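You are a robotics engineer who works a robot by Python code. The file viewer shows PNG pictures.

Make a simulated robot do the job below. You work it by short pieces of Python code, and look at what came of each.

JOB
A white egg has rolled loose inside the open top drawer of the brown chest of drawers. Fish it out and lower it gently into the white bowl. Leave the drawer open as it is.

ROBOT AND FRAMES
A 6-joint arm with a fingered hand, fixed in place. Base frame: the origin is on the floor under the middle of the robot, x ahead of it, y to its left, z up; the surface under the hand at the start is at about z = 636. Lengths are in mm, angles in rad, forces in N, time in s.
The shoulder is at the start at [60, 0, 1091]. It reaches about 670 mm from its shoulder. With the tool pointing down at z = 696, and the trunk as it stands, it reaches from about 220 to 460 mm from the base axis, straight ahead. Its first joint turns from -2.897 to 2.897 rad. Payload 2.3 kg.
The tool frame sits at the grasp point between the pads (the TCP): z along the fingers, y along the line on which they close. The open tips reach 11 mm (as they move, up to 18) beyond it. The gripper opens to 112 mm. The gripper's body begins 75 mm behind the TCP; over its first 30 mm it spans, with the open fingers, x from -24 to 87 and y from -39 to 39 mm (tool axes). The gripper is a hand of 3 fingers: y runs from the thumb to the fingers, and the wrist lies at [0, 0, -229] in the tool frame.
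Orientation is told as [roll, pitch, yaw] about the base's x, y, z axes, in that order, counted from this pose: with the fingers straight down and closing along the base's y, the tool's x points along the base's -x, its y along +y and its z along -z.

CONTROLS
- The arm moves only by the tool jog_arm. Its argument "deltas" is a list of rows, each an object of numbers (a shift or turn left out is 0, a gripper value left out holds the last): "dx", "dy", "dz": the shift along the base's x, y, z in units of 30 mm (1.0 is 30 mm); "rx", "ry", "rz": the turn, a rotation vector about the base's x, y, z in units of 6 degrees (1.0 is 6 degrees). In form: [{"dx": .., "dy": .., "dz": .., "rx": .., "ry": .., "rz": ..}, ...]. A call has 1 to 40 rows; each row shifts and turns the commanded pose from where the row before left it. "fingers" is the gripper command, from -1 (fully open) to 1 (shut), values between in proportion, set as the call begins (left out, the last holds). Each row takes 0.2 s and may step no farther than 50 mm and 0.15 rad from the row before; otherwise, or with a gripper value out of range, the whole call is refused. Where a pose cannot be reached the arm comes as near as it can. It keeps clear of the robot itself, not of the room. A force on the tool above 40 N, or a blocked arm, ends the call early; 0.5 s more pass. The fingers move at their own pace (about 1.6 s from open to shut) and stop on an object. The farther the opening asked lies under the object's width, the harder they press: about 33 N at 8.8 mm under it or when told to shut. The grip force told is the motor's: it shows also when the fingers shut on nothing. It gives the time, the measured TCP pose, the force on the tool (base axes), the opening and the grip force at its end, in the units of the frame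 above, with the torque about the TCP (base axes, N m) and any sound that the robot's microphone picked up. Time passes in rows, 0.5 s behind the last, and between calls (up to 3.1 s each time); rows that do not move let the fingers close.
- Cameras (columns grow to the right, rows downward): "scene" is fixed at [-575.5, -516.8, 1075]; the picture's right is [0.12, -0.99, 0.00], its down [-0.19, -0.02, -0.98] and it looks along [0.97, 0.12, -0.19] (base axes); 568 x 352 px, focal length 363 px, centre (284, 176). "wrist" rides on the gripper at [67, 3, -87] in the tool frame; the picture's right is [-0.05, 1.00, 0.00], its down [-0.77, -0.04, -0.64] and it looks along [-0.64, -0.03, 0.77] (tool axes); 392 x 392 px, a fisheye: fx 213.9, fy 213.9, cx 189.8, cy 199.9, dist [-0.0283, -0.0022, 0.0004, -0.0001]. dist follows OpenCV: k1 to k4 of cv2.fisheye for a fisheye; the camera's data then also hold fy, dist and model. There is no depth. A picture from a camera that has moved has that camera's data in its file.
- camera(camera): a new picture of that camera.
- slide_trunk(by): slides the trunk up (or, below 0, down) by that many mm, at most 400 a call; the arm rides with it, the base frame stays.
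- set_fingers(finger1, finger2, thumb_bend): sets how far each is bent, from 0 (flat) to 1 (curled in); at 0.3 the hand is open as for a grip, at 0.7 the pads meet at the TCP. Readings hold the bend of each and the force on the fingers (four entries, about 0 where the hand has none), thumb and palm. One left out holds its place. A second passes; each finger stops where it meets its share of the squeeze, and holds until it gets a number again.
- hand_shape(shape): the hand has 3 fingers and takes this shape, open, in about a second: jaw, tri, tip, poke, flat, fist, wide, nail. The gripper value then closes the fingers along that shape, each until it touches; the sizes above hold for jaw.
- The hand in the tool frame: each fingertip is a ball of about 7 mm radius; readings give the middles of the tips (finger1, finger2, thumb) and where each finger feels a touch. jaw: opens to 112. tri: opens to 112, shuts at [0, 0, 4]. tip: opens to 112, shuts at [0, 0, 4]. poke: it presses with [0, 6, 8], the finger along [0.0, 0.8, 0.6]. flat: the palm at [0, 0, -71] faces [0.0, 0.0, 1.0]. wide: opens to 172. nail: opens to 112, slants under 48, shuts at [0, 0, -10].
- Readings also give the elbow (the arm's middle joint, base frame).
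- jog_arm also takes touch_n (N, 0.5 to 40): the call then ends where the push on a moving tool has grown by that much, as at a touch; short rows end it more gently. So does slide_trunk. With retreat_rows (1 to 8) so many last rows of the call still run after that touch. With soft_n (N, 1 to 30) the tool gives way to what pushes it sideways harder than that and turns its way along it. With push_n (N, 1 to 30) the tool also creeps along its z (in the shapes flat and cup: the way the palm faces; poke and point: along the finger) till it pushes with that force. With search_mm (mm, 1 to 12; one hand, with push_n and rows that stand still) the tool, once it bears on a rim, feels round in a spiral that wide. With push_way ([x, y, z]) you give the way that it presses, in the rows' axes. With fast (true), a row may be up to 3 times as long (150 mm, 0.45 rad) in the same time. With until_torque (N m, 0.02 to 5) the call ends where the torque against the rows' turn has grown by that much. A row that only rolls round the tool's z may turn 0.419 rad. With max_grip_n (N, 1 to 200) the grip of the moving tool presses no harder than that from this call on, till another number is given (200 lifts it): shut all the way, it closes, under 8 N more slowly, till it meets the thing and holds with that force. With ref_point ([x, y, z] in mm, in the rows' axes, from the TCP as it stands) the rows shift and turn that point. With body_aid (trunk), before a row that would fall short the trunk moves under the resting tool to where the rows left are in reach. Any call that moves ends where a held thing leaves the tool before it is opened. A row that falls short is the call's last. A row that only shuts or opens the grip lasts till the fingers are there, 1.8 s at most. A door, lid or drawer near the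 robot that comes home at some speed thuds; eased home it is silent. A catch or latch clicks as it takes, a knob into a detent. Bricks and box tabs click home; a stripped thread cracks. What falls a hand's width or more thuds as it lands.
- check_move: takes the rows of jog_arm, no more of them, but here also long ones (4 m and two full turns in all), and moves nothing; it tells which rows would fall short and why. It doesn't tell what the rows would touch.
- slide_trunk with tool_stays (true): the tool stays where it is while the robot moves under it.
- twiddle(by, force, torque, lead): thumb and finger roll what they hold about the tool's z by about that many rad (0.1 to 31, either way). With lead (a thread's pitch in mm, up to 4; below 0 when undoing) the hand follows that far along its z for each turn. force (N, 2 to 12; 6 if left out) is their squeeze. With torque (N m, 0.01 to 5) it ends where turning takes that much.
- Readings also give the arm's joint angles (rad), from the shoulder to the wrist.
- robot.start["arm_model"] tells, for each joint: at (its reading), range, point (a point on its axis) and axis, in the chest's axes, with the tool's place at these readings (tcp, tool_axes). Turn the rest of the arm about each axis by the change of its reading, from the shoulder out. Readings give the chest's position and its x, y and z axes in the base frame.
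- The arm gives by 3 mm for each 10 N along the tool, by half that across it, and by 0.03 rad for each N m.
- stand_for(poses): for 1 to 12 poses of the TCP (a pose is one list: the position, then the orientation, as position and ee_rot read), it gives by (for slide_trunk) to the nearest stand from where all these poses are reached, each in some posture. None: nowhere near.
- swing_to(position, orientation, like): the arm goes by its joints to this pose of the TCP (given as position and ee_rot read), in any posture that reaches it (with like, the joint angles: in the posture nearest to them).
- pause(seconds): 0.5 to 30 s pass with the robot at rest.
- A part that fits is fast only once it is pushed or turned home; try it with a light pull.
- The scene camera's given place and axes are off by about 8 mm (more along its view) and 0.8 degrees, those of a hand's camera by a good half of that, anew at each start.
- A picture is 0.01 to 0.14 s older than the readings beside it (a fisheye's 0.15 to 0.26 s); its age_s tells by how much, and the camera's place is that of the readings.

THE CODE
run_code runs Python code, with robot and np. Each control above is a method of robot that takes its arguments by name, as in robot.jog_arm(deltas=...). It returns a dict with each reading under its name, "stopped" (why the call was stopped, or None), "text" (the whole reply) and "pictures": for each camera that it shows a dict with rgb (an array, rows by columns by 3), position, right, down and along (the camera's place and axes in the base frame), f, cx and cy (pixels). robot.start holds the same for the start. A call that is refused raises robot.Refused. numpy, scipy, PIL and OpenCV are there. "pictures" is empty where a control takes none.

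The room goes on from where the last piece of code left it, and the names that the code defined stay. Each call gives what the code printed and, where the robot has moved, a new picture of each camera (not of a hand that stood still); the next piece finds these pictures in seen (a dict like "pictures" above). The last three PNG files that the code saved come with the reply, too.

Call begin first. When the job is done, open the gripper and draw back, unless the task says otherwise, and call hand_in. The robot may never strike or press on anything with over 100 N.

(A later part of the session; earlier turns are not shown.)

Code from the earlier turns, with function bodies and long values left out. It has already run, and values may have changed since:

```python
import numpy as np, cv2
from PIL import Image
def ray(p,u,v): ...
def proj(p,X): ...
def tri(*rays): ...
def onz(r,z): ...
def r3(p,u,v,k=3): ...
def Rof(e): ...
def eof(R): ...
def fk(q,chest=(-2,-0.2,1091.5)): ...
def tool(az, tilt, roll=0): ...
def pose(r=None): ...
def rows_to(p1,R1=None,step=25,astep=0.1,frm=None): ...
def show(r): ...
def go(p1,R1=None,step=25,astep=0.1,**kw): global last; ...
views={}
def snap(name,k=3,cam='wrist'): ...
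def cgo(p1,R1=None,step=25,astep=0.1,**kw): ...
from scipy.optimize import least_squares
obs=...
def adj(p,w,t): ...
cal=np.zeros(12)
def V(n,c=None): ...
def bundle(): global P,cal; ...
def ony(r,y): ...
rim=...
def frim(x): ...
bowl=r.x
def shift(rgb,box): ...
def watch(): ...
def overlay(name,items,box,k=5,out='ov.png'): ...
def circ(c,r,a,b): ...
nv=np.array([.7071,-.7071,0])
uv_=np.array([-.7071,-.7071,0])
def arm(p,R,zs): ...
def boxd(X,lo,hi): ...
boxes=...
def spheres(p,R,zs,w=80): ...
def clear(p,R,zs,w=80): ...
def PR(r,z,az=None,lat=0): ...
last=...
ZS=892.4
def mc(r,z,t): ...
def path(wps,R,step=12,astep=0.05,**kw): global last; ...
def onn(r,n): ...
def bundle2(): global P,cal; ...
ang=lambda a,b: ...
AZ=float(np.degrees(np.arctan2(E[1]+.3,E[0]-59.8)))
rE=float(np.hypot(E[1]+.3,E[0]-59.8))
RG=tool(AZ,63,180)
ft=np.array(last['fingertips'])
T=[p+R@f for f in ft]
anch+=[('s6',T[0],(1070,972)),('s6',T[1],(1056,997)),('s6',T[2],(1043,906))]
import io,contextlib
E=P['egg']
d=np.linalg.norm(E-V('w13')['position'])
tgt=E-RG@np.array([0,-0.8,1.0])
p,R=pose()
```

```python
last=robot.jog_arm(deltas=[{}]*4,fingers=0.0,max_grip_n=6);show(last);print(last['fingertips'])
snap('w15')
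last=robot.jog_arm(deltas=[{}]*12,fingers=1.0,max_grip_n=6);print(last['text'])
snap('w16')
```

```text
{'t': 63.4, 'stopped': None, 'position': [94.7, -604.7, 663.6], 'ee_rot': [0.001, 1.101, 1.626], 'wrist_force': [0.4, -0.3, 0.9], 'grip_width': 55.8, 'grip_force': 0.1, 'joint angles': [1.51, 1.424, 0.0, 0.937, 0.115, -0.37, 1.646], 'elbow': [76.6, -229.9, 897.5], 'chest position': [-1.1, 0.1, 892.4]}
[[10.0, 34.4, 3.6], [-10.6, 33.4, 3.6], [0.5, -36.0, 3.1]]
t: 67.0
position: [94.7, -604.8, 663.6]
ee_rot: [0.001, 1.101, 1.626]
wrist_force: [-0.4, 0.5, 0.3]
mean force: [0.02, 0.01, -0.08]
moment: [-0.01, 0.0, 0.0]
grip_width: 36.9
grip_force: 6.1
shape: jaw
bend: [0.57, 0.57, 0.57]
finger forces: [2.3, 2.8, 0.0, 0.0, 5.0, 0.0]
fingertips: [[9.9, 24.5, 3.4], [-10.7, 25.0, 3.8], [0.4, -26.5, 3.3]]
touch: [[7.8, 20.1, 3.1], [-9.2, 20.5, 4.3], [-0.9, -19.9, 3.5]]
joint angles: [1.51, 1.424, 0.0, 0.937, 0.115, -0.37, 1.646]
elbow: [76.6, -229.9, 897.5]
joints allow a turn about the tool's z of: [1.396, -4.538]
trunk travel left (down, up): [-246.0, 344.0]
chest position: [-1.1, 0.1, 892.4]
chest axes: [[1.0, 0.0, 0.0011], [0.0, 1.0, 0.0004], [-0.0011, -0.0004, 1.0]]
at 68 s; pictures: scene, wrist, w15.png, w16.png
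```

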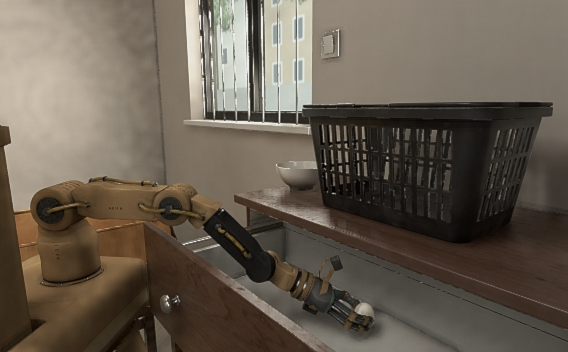

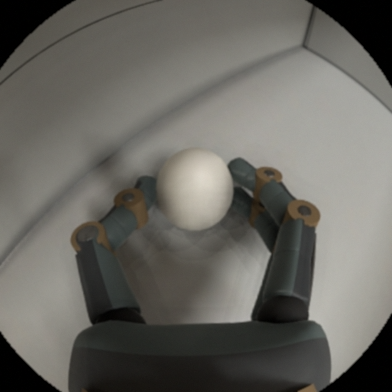

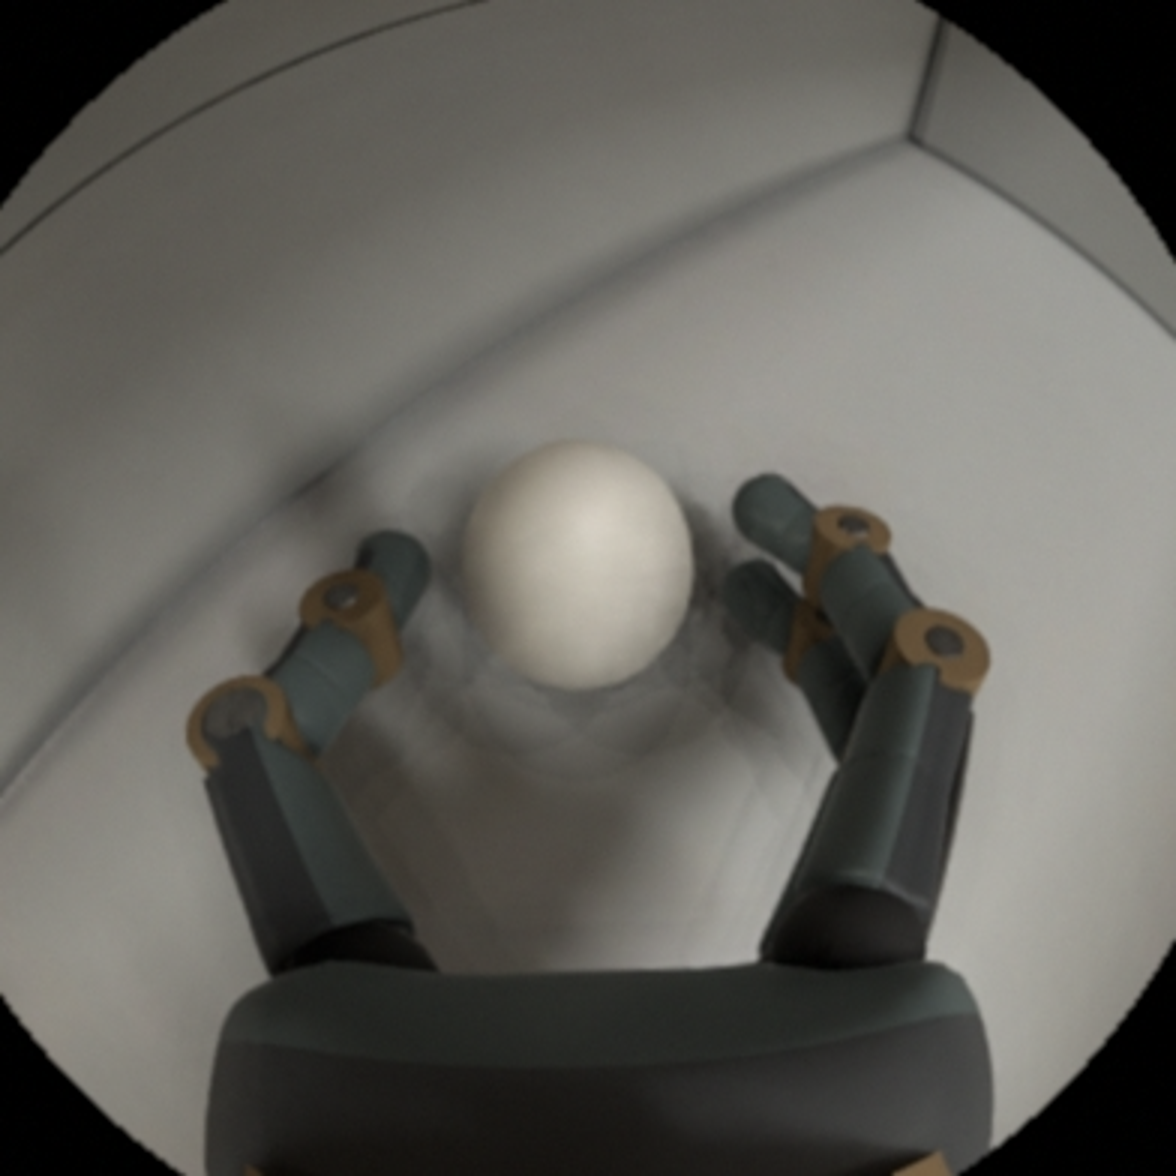

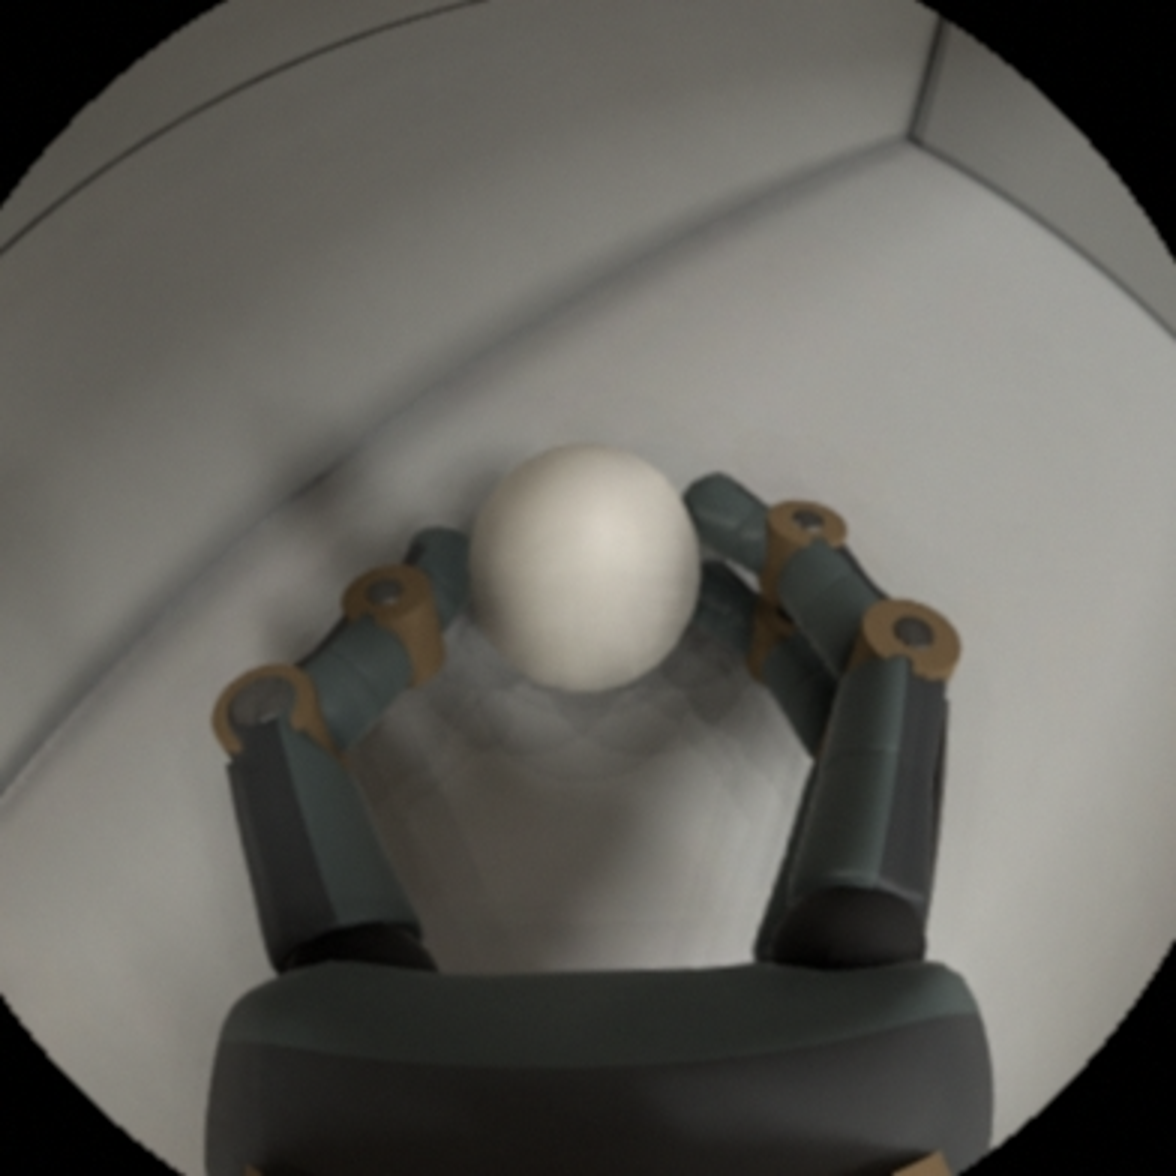

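```python
path([PR(603,670),PR(570,673),PR(545,677),PR(535,685)],RG,step=6,touch_n=4)
last=robot.pause(seconds=1.5);print(last['text'])
snap('w17')
```

```text
{'t': 71.2, 'stopped': None, 'position': [90.2, -534.0, 685.1], 'ee_rot': [0.001, 1.093, 1.627], 'wrist_force': [0.0, -0.3, -0.2], 'grip_width': 36.9, 'grip_force': 5.9, 'joint angles': [1.51, 1.096, 0.0, 1.621, 0.213, -0.778, 1.766], 'elbow': [71.8, -219.9, 969.9], 'chest position': [-1.1, 0.3, 892.4]}
{'front': (31, 'fore'), 'top': (23, 'cam'), 'floor': (31, 'finger'), 'back': (84, 'finger'), 'basket': (91, 'cam'), 'bend': 41, 'dn': -41, 'D': 346} [-0.19 -0.05]
t: 72.7
position: [90.8, -532.8, 685.5]
ee_rot: [0.001, 1.093, 1.627]
wrist_force: [0.1, 0.2, -0.5]
mean force: [0.09, -0.13, -0.69]
moment: [-0.01, 0.01, -0.01]
grip_width: 36.9
grip_force: 5.6
shape: jaw
bend: [0.57, 0.57, 0.57]
finger forces: [2.1, 2.8, 0.1, 0.1, 4.9, 0.0]
fingertips: [[9.9, 24.5, 3.4], [-10.7, 25.0, 3.8], [0.4, -26.5, 3.3]]
touch: [[7.9, 20.0, 2.7], [-8.9, 20.7, 3.8], [-0.7, -20.0, 3.1]]
joint angles: [1.51, 1.094, 0.0, 1.623, 0.213, -0.777, 1.765]
elbow: [74.1, -216.6, 969.0]
trunk travel left (down, up): [-246.0, 344.0]
chest position: [-1.1, 0.2, 892.4]
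chest axes: [[1.0, 0.0, 0.0012], [0.0, 1.0, 0.0003], [-0.0012, -0.0003, 1.0]]
at 73 s; pictures: scene, wrist, w17.png
```

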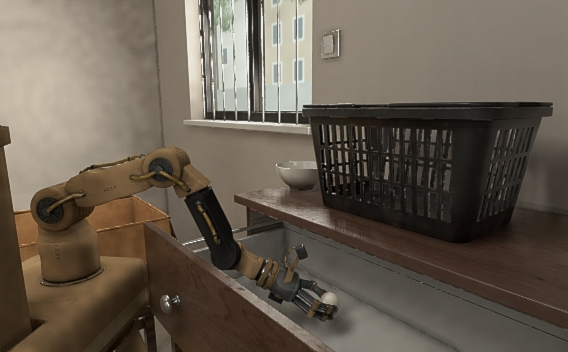

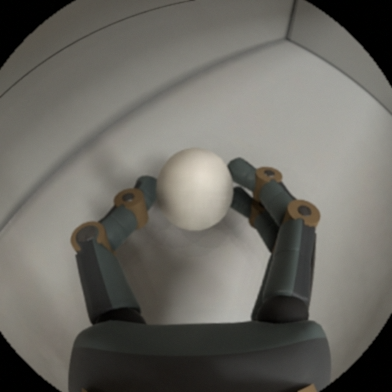

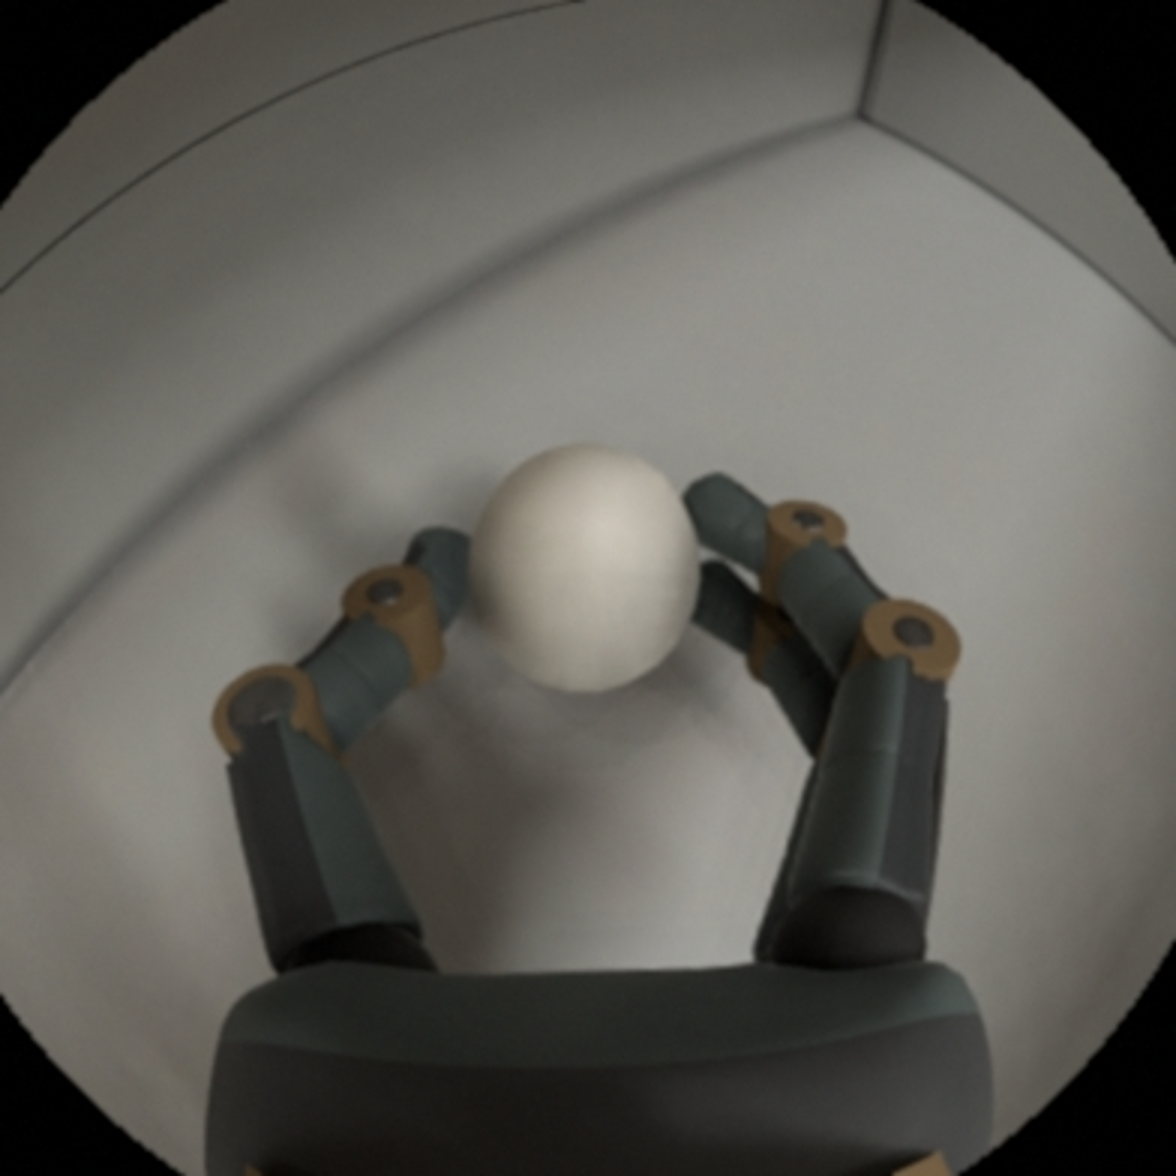

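```python
path([PR(524,698),PR(518,725),PR(512,748),PR(500,769),PR(466,790),PR(442,808),PR(435,830),PR(440,890)],RG,step=10,touch_n=4)
print(last['finger forces'],last.get('touch'))
```

```text
{'t': 83.5, 'stopped': None, 'position': [83.7, -440.9, 889.8], 'ee_rot': [-0.003, 1.102, 1.626], 'wrist_force': [0.2, -0.3, -0.1], 'grip_width': 36.9, 'grip_force': 6.2, 'joint angles': [1.515, 0.148, 0.0, 2.169, 0.087, -0.321, 1.646], 'elbow': [63.5, -65.1, 1114.8], 'chest position': [-1.2, 0.7, 892.4]}
{'front': (107, 'palm'), 'top': (46, 'finger'), 'floor': (236, 'finger'), 'back': (182, 'finger'), 'basket': (94, 'finger'), 'bend': 19, 'dn': -19, 'D': 257} [-0.19 -0.05]
[2.1, 2.8, 0.0, 0.0, 4.9, 0.0] [[7.8, 19.9, 3.3], [-9.7, 21.1, 4.4], [-1.2, -20.2, 2.9]]
at 84 s; pictures: scene, wrist
```

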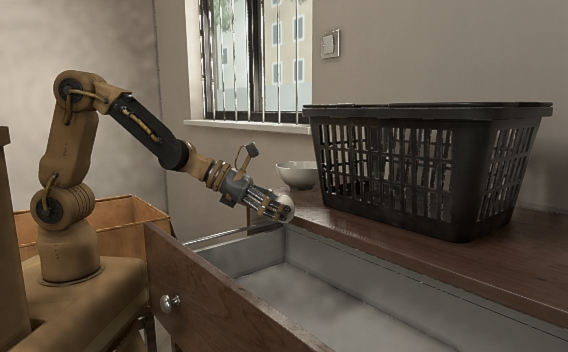

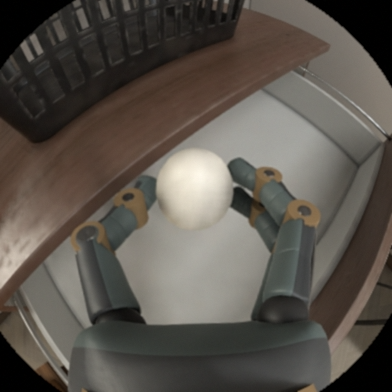

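```python
r=least_squares(frim,bowl,diff_step=1e-3);bowl=r.x;print(bowl,np.abs(r.fun).mean())
AB=float(np.degrees(np.arctan2(bowl[1]+.3,bowl[0]-59.8)));rB=float(np.hypot(bowl[1]+.3,bowl[0]-59.8));print(AB,rB)
for t in (42,44,46,48):
    for zs in (1000,1040,1070):
        print(t,zs,clear([bowl[0],bowl[1],882],tool(AB,t,180),zs,40))
path([PR(440,900)],tool(AZ,36,180),astep=0.025)
print(last['finger forces'],last.get('touch'))
for i in range(2):
    last=robot.slide_trunk(by=70);print(last['stopped'],last['chest position'],last['position'],watch()['knob'],last['finger forces'])
```

```text
[ 441.71417388 -453.66189033  915.00919209   75.70094827] 0.6430489262529051
-49.88905685790273 592.7861670216067
42 1000 {'front': (164, 'upper'), 'top': (17, 'finger'), 'floor': (233, 'finger'), 'back': (82, 'finger'), 'basket': (69, 'finger'), 'bend': 38, 'dn': 38, 'D': 442}
42 1040 {'front': (200, 'upper'), 'top': (17, 'finger'), 'floor': (233, 'finger'), 'back': (82, 'finger'), 'basket': (69, 'finger'), 'bend': 29, 'dn': 29, 'D': 439}
42 1070 {'front': (220, 'upper'), 'top': (17, 'finger'), 'floor': (233, 'finger'), 'back': (82, 'finger'), 'basket': (69, 'finger'), 'bend': 26, 'dn': 26, 'D': 439}
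44 1000 {'front': (174, 'upper'), 'top': (17, 'finger'), 'floor': (233, 'finger'), 'back': (82, 'finger'), 'basket': (69, 'finger'), 'bend': 29, 'dn': 29, 'D': 436}
44 1040 {'front': (206, 'upper'), 'top': (17, 'finger'), 'floor': (233, 'finger'), 'back': (82, 'finger'), 'basket': (69, 'finger'), 'bend': 22, 'dn': 22, 'D': 433}
44 1070 {'front': (228, 'upper'), 'top': (17, 'finger'), 'floor': (233, 'finger'), 'back': (82, 'finger'), 'basket': (69, 'finger'), 'bend': 19, 'dn': 19, 'D': 434}
46 1000 {'front': (178, 'upper'), 'top': (17, 'finger'), 'floor': (233, 'finger'), 'back': (82, 'finger'), 'basket': (69, 'finger'), 'bend': 23, 'dn': 23, 'D': 430}
46 1040 {'front': (210, 'upper'), 'top': (17, 'finger'), 'floor': (233, 'finger'), 'back': (82, 'finger'), 'basket': (69, 'finger'), 'bend': 16, 'dn': 16, 'D': 428}
46 1070 {'front': (231, 'upper'), 'top': (17, 'finger'), 'floor': (233, 'finger'), 'back': (82, 'finger'), 'basket': (69, 'finger'), 'bend': 13, 'dn': 13, 'D': 429}
48 1000 {'front': (181, 'upper'), 'top': (16, 'finger'), 'floor': (233, 'finger'), 'back': (82, 'finger'), 'basket': (69, 'finger'), 'bend': 17, 'dn': 17, 'D': 424}
48 1040 {'front': (212, 'upper'), 'top': (16, 'finger'), 'floor': (233, 'finger'), 'back': (82, 'finger'), 'basket': (69, 'finger'), 'bend': 11, 'dn': 11, 'D': 422}
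48 1070 {'front': (234, 'upper'), 'top': (16, 'finger'), 'floor': (233, 'finger'), 'back': (82, 'finger'), 'basket': (69, 'finger'), 'bend': 7, 'dn': 7, 'D': 424}
{'t': 87.6, 'stopped': None, 'position': [87.2, -439.4, 899.1], 'ee_rot': [0.006, 0.628, 1.635], 'wrist_force': [-0.5, 1.3, -0.6], 'grip_width': 36.9, 'grip_force': 6.3, 'joint angles': [1.503, 0.29, 0.0, 1.508, -0.229, 0.831, 1.367], 'elbow': [65.6, -95.3, 1104.7], 'chest position': [-1.1, 0.5, 892.4]}
{'front': (119, 'upper'), 'top': (51, 'finger'), 'floor': (247, 'finger'), 'back': (185, 'finger'), 'basket': (94, 'finger'), 'bend': 37, 'dn': 37, 'D': 360} [-0.2  -0.09]
[2.1, 2.8, 0.1, 0.1, 4.9, 0.0] [[8.3, 19.7, 3.4], [-8.6, 21.1, 3.5], [-1.1, -20.2, 2.1]]
None [-1.0, 0.1, 961.2] [86.4, -439.2, 968.6] [-0.15 -0.12] [2.1, 2.8, 0.0, 0.0, 4.9, 0.0]
None [-1.1, 0.2, 1029.9] [87.2, -439.3, 1038.6] [-0.04 -0.03] [2.1, 2.8, 0.0, 0.0, 5.0, 0.0]
at 90 s; pictures: scene, wrist
```

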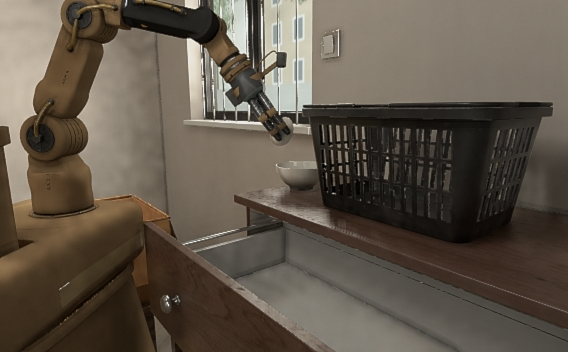

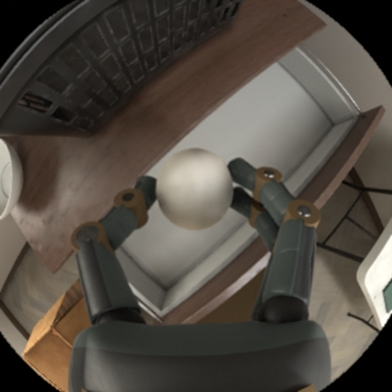

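```python
c,_=tri(r3(V('s0'),910,318),r3(V('w2'),630,862),r3(V('w3'),626,857),r3(V('w1'),720,928));print('basket corner',c,_,c@nv,c@uv_)
def path2(wps,step=12,astep=0.05,**kw):
    global last
    rows=[];frm=pose()
    for p,R in wps:
        rows+=rows_to(p,R,step,astep,frm);frm=(np.array(p,float),R)
    t=robot.check_move(deltas=rows)['text']
    if not t.startswith('every row'):
        print('NOT MOVED',t);return None
    last=robot.jog_arm(deltas=rows,**kw);show(last);print(last['finger forces'],last.get('touch'))
    return last
path2([(PR(400,1020),tool(AZ,33,180))]+[(PR(400,1020,a),tool(a,33,180)) for a in np.linspace(AZ,AB,5)[1:]],step=14)
path2([(PR(490,1000,AB),tool(AB,40,180))])
snap('w18');snap('s8',cam='scene')
```

```text
basket corner [ 269.3 -466.9 1075.2] [7.7, 1.5, 1.8, 8.9] 520.56702 139.72295999999994
{'t': 95.7, 'stopped': None, 'position': [317.0, -305.0, 1021.3], 'ee_rot': [0.006, 0.572, 2.268], 'wrist_force': [0.3, 0.5, 0.2], 'grip_width': 36.9, 'grip_force': 6.0, 'joint angles': [0.864, 0.157, 0.0, 1.735, -0.223, 0.789, 1.386], 'elbow': [105.3, -50.6, 1253.9], 'chest position': [-0.7, 0.5, 1029.9]}
[2.2, 2.9, 0.1, 0.1, 4.9, 0.0] [[7.9, 19.6, 4.2], [-8.6, 21.1, 4.1], [-1.2, -20.0, 3.8]]
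{'t': 97.7, 'stopped': None, 'position': [377.4, -375.8, 999.9], 'ee_rot': [0.0, 0.697, 2.275], 'wrist_force': [-0.3, 0.1, 0.1], 'grip_width': 36.9, 'grip_force': 5.7, 'joint angles': [0.871, 0.499, 0.0, 1.403, -0.157, 0.632, 1.401], 'elbow': [148.5, -104.6, 1214.7], 'chest position': [-0.7, -0.2, 1029.9]}
[2.1, 2.9, 0.0, 0.0, 4.8, 0.0] [[8.2, 19.9, 2.9], [-8.7, 20.0, 4.2], [-0.6, -19.2, 3.4]]
at 99 s; pictures: scene, wrist, w18.png, s8.png
```

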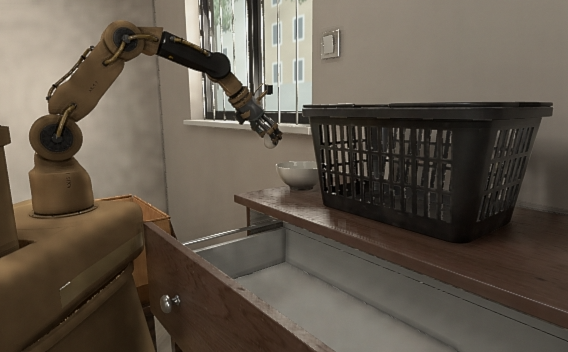

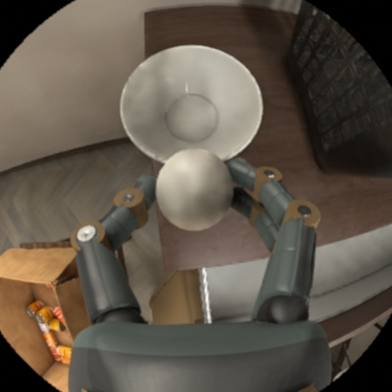

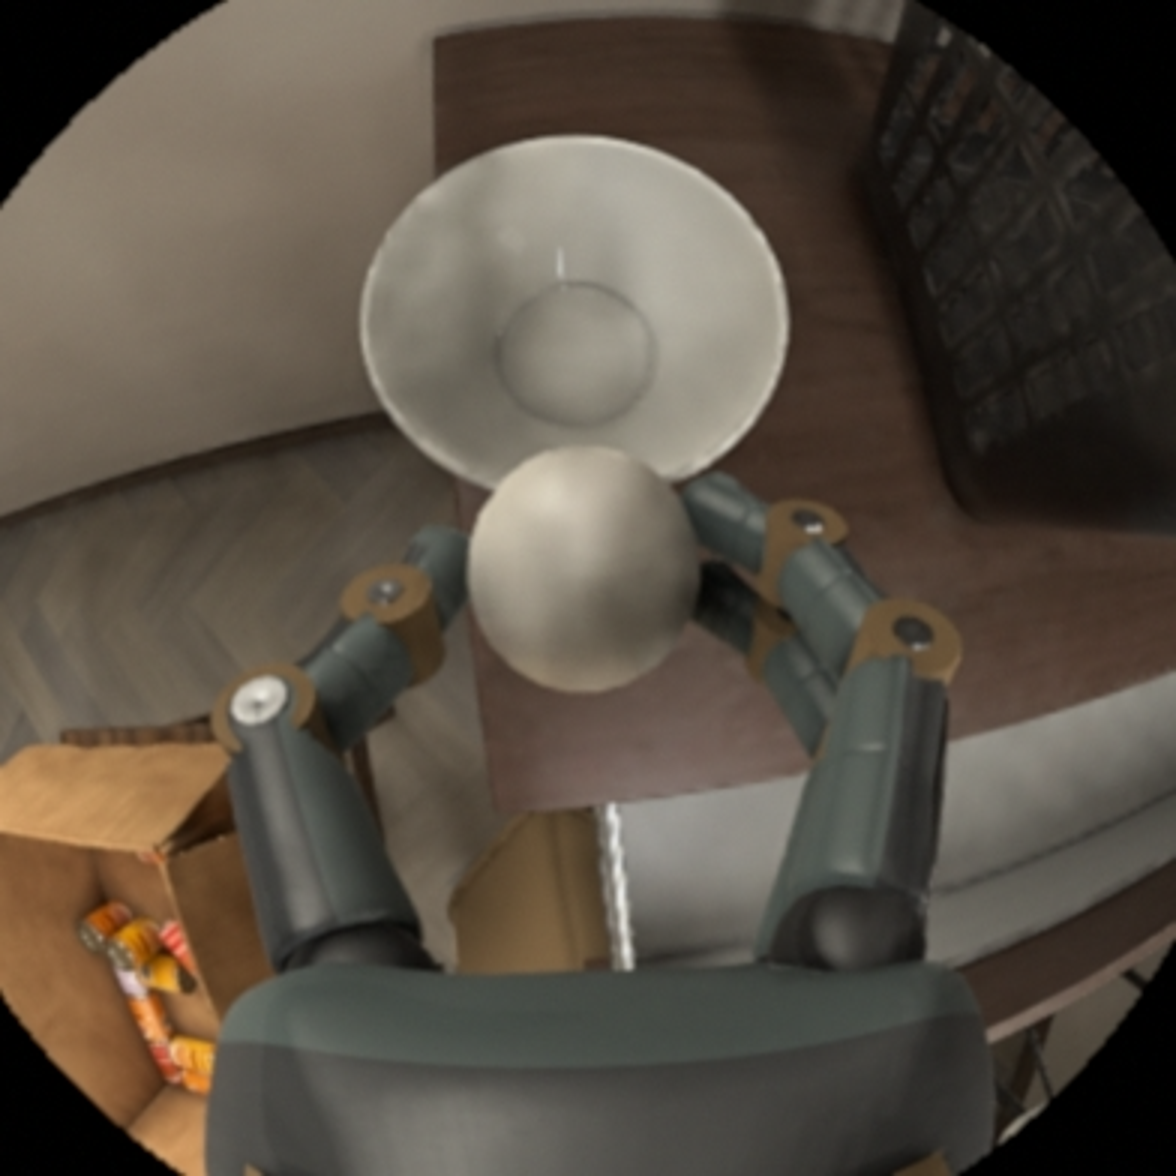

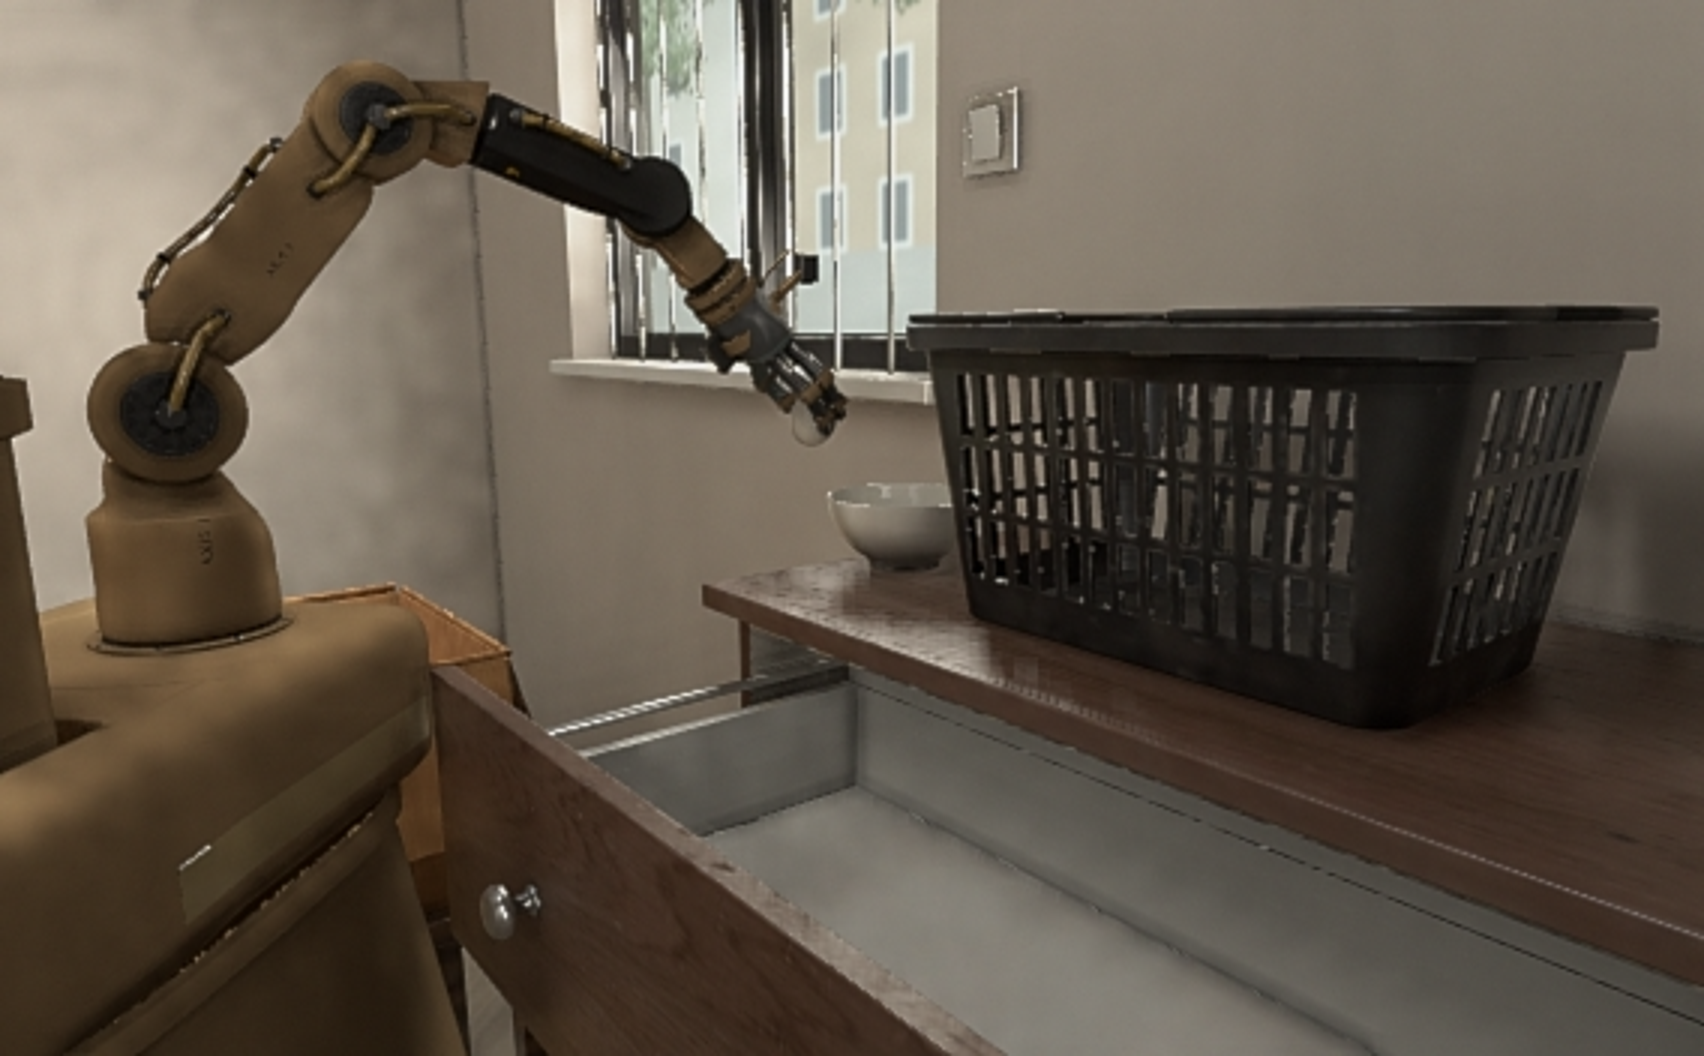

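```python
rim['w18']=[(362,322),(378,255),(430,187),(500,148),(575,136),(650,148),(720,187),(772,255),(789,325),(770,395),(725,455),(690,476),(470,481),(420,448),(378,392)]
r=least_squares(frim,bowl,diff_step=1e-3);bowl=r.x;print(bowl,np.abs(r.fun).mean())
rim0=rim
rim={'w18':[(498,355),(520,305),(577,281),(635,305),(656,355),(635,403),(578,427),(520,403)],'w4':[(96,182),(110,146),(140,136),(150,222),(125,228),(103,210)],'w3':[(715,712),(745,718),(770,708)]}
r=least_squares(frim,[bowl[0],bowl[1],857,32],diff_step=1e-3);print('inner floor',r.x,np.abs(r.fun).mean())
rim=rim0
o,d=r3(V('w18'),577,353);t=((bowl[:2]-o[:2])@d[:2])/(d[:2]@d[:2]);print('floor centre on axis',o+t*d)
AB=float(np.degrees(np.arctan2(bowl[1]+.3,bowl[0]-59.8)));rB=float(np.hypot(bowl[1]+.3,bowl[0]-59.8));print(AB,rB)
def rimgap(p,R,w=37):
    a=np.linspace(0,2*np.pi,360);C=np.c_[bowl[0]+(bowl[3]-2)*np.cos(a),bowl[1]+(bowl[3]-2)*np.sin(a),np.full(360,bowl[2]-2)]
    Ct=(C-p)@R
    g={}
    def seg(A,B,rad):
        A=np.array(A,float);B=np.array(B,float);t=np.clip((Ct-A)@(B-A)/((B-A)@(B-A)),0,1)
        return (np.linalg.norm(Ct-A-t[:,None]*(B-A),axis=1)-rad-2).min()
    g['f2']=min(seg([-10.5,28,-72],[-10.5,43+(w-37)*.3,-27],8.5),seg([-10.5,43+(w-37)*.3,-27],[-10.5,w/2+6,4],9))
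    g['th']=min(seg([0,-28,-72],[0,-46-(w-37)*.3,-27],10),seg([0,-46-(w-37)*.3,-27],[0,-w/2-7,4],10))
    def box(lo,hi):
        d=np.maximum(np.array(lo)-Ct,Ct-np.array(hi));return (np.linalg.norm(np.maximum(d,0),axis=1)+np.minimum(d.max(1),0)-2).min()
    g['palm']=box([-24,-39,-116],[24,39,-71]);g['tab']=box([-38,-15,-105],[-20,15,-76])
    return {k:round(float(v),1) for k,v in g.items()}
for dr in (0,5,10,15):
    for t in (42,43,44,45,46,48):
        p=PR(rB+dr,882,AB);R=tool(AB,t,180);A=arm(p,R,1030)
        if A and A[6]<441.5:print(dr,t,round(A[6],1),rimgap(p,R))
```

```text
[ 440.66373398 -454.30775163  915.44447134   75.47351396] 0.6675413015273537
inner floor [ 441.26461826 -455.2066523   857.41440887   34.18393909] 0.5294781270635986
floor centre on axis [ 440.39508094 -454.53523799  857.69142149]
-50.00696230582333 592.6046088247679
0 42 439.9 {'f2': 6.4, 'th': 12.4, 'palm': 3.3, 'tab': 1.5}
0 43 436.9 {'f2': 5.4, 'th': 11.9, 'palm': 2.1, 'tab': 0.9}
0 44 433.9 {'f2': 4.5, 'th': 11.2, 'palm': 1.0, 'tab': 0.3}
0 45 430.9 {'f2': 3.5, 'th': 10.5, 'palm': -0.2, 'tab': -0.2}
0 46 428.0 {'f2': 2.5, 'th': 9.8, 'palm': -1.4, 'tab': -0.7}
0 48 422.5 {'f2': 0.3, 'th': 8.1, 'palm': -3.2, 'tab': -1.6}
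5 44 438.8 {'f2': 8.2, 'th': 14.6, 'palm': 1.0, 'tab': -3.1}
5 45 435.9 {'f2': 7.2, 'th': 14.0, 'palm': -0.2, 'tab': -3.7}
5 46 433.0 {'f2': 6.1, 'th': 13.3, 'palm': -1.4, 'tab': -4.3}
5 48 427.5 {'f2': 3.9, 'th': 11.6, 'palm': -3.2, 'tab': -5.4}
10 45 440.9 {'f2': 10.8, 'th': 16.9, 'palm': 2.4, 'tab': -3.9}
10 46 438.0 {'f2': 9.7, 'th': 16.6, 'palm': 1.3, 'tab': -5.2}
10 48 432.5 {'f2': 7.6, 'th': 15.1, 'palm': -1.1, 'tab': -7.8}
15 48 437.5 {'f2': 11.4, 'th': 18.3, 'palm': 2.0, 'tab': -4.8}
at 99 s; pictures: none, as the robot has not moved
```

```python
for dr in (-10,-6,-3,0,3):
    for t in (39,40,41,42,43):
        p=PR(rB+dr,884.5,AB);R=tool(AB,t,180);A=arm(p,R,1045)
        if A and A[6]<443:
            rows=rows_to(p,R,25,0.05)
            print(dr,t,round(A[6],1),rimgap(p,R),robot.check_move(deltas=rows)['text'].split('\n')[0][:150])
p=views['s8'];Image.fromarray(p['rgb'][75:200,215:330]).point(lambda v:int(255*(v/255)**0.65)).resize((1150,1250),Image.BICUBIC).save('z.png')
```

```text
-10 39 438.8 {'f2': 2.4, 'th': 7.7, 'palm': 9.1, 'tab': 11.6} every row is in reach
-10 40 435.7 {'f2': 1.6, 'th': 7.3, 'palm': 8.0, 'tab': 11.0} every row is in reach
-10 41 432.5 {'f2': 0.8, 'th': 6.8, 'palm': 7.0, 'tab': 10.5} every row is in reach
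-10 42 429.5 {'f2': 0.0, 'th': 6.2, 'palm': 6.0, 'tab': 10.0} every row is in reach
-10 43 426.5 {'f2': -0.8, 'th': 5.7, 'palm': 5.1, 'tab': 9.5} every row is in reach
-6 39 442.8 {'f2': 5.4, 'th': 10.2, 'palm': 9.1, 'tab': 9.0} every row is in reach
-6 40 439.7 {'f2': 4.6, 'th': 9.9, 'palm': 8.0, 'tab': 8.5} every row is in reach
-6 41 436.5 {'f2': 3.8, 'th': 9.4, 'palm': 6.9, 'tab': 7.9} every row is in reach
-6 42 433.5 {'f2': 3.0, 'th': 9.0, 'palm': 5.8, 'tab': 7.3} every row is in reach
-6 43 430.5 {'f2': 2.2, 'th': 8.4, 'palm': 4.6, 'tab': 6.8} every row is in reach
-3 40 442.7 {'f2': 6.9, 'th': 11.6, 'palm': 8.0, 'tab': 6.5} every row is in reach
-3 41 439.5 {'f2': 6.1, 'th': 11.3, 'palm': 6.9, 'tab': 5.9} every row is in reach
-3 42 436.5 {'f2': 5.3, 'th': 10.9, 'palm': 5.8, 'tab': 5.3} every row is in reach
-3 43 433.5 {'f2': 4.4, 'th': 10.4, 'palm': 4.6, 'tab': 4.8} every row is in reach
0 41 442.5 {'f2': 8.3, 'th': 13.0, 'palm': 6.9, 'tab': 4.0} every row is in reach
0 42 439.5 {'f2': 7.5, 'th': 12.7, 'palm': 5.8, 'tab': 3.3} every row is in reach
0 43 436.5 {'f2': 6.6, 'th': 12.3, 'palm': 4.6, 'tab': 2.7} every row is in reach
3 42 442.5 {'f2': 9.7, 'th': 14.2, 'palm': 5.8, 'tab': 1.3} every row is in reach
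3 43 439.5 {'f2': 8.9, 'th': 14.0, 'palm': 4.6, 'tab': 0.7} every row is in reach
at 99 s; pictures: scene, wrist, z.png
```

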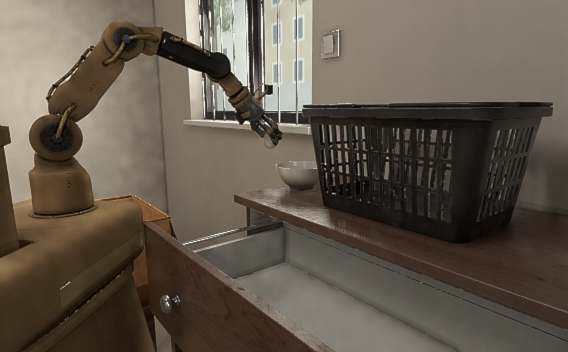

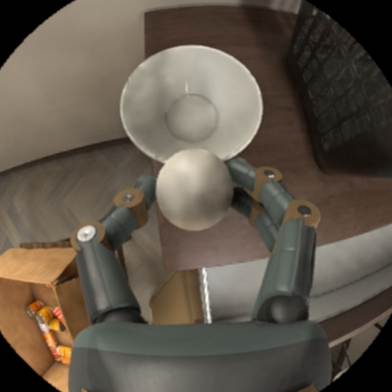

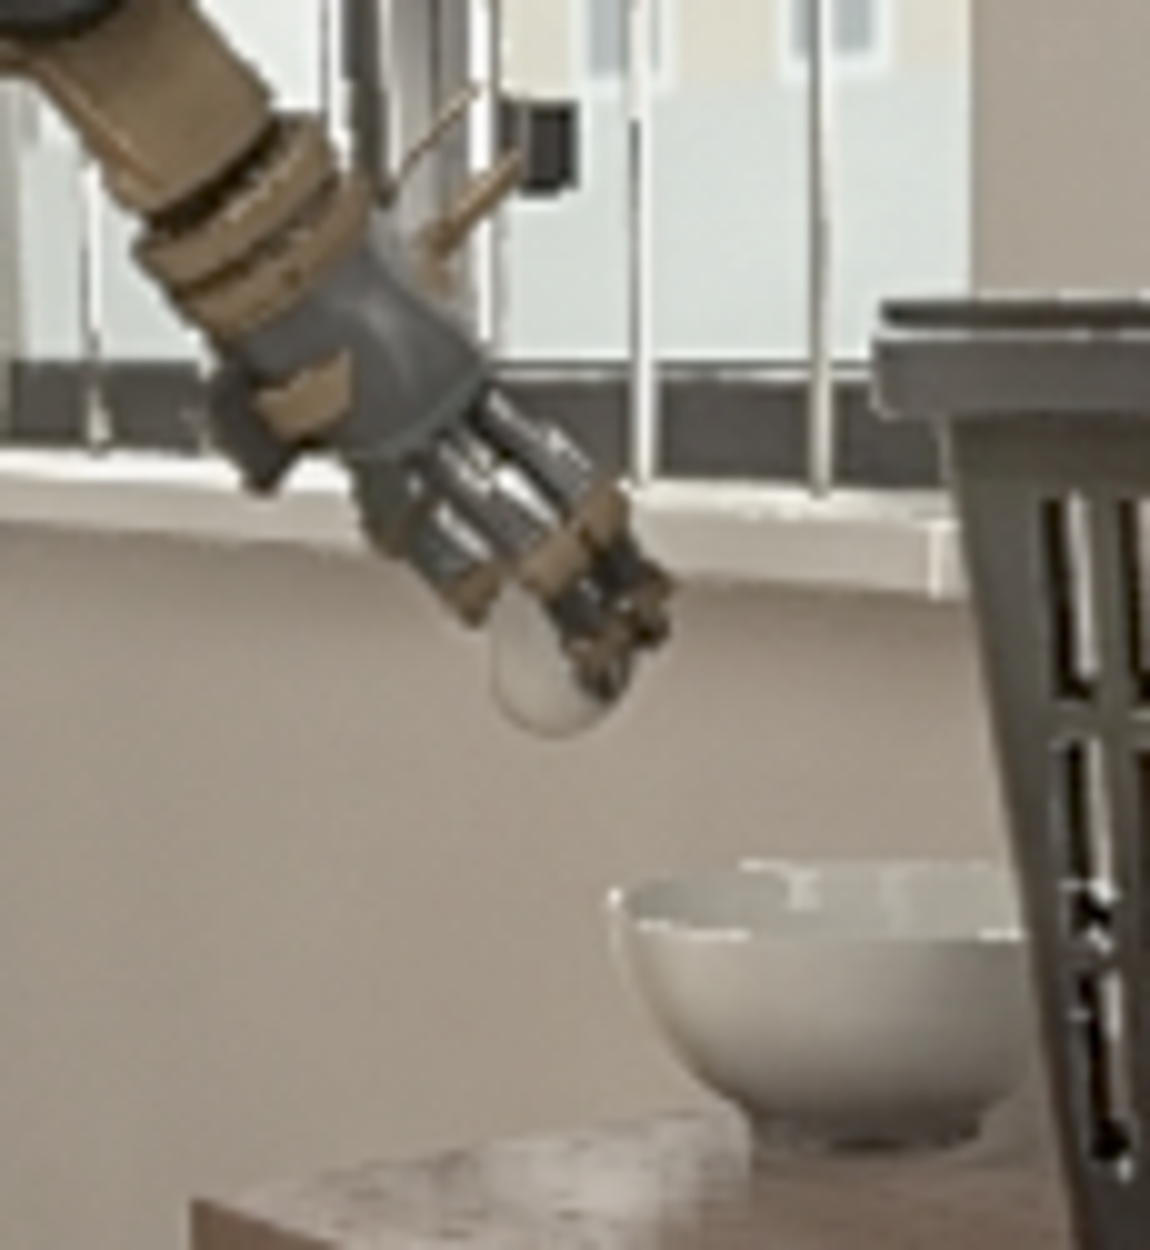

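```python
last=robot.slide_trunk(by=28);show(last)
RB=tool(AB,41.5,180)
path2([(PR(570,965,AB),RB)],step=10)
path2([(PR(rB-4,925,AB),RB)],step=5,touch_n=3)
print(rimgap(*pose()))
snap('w19');snap('s9',cam='scene')
```

```text
{'t': 99.7, 'stopped': None, 'position': [376.0, -375.2, 1028.7], 'ee_rot': [-0.001, 0.696, 2.275], 'wrist_force': [-0.1, 0.4, -1.4], 'grip_width': 36.9, 'grip_force': 6.1, 'joint angles': [0.871, 0.501, 0.0, 1.412, -0.154, 0.618, 1.407], 'elbow': [148.7, -102.2, 1244.4], 'chest position': [-0.4, 0.6, 1059.4]}
{'t': 102.4, 'stopped': None, 'position': [427.4, -438.1, 963.9], 'ee_rot': [-0.007, 0.73, 2.262], 'wrist_force': [0.1, -0.3, 0.5], 'grip_width': 36.8, 'grip_force': 6.4, 'joint angles': [0.871, 0.986, 0.0, 0.852, -0.171, 0.665, 1.407], 'elbow': [193.2, -161.2, 1159.9], 'chest position': [-0.2, 0.3, 1059.3]}
[2.1, 2.9, 0.1, 0.1, 5.0, 0.0] [[8.0, 20.4, 3.4], [-8.6, 20.8, 3.9], [-1.2, -20.3, 2.6]]
{'t': 104.5, 'stopped': None, 'position': [438.0, -451.9, 926.7], 'ee_rot': [0.002, 0.729, 2.266], 'wrist_force': [0.0, -0.7, -0.8], 'grip_width': 36.8, 'grip_force': 5.9, 'joint angles': [0.873, 1.204, 0.0, 0.583, -0.195, 0.728, 1.391], 'elbow': [206.4, -170.8, 1113.1], 'chest position': [-0.1, 0.2, 1059.3]}
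[2.2, 2.8, 0.0, 0.0, 4.9, 0.0] [[7.5, 20.7, 3.1], [-9.8, 21.5, 3.9], [-0.6, -20.2, 2.9]]
{'f2': 22.8, 'th': 28.4, 'palm': 48.2, 'tab': 43.5}
at 106 s; pictures: scene, wrist, w19.png, s9.png
```

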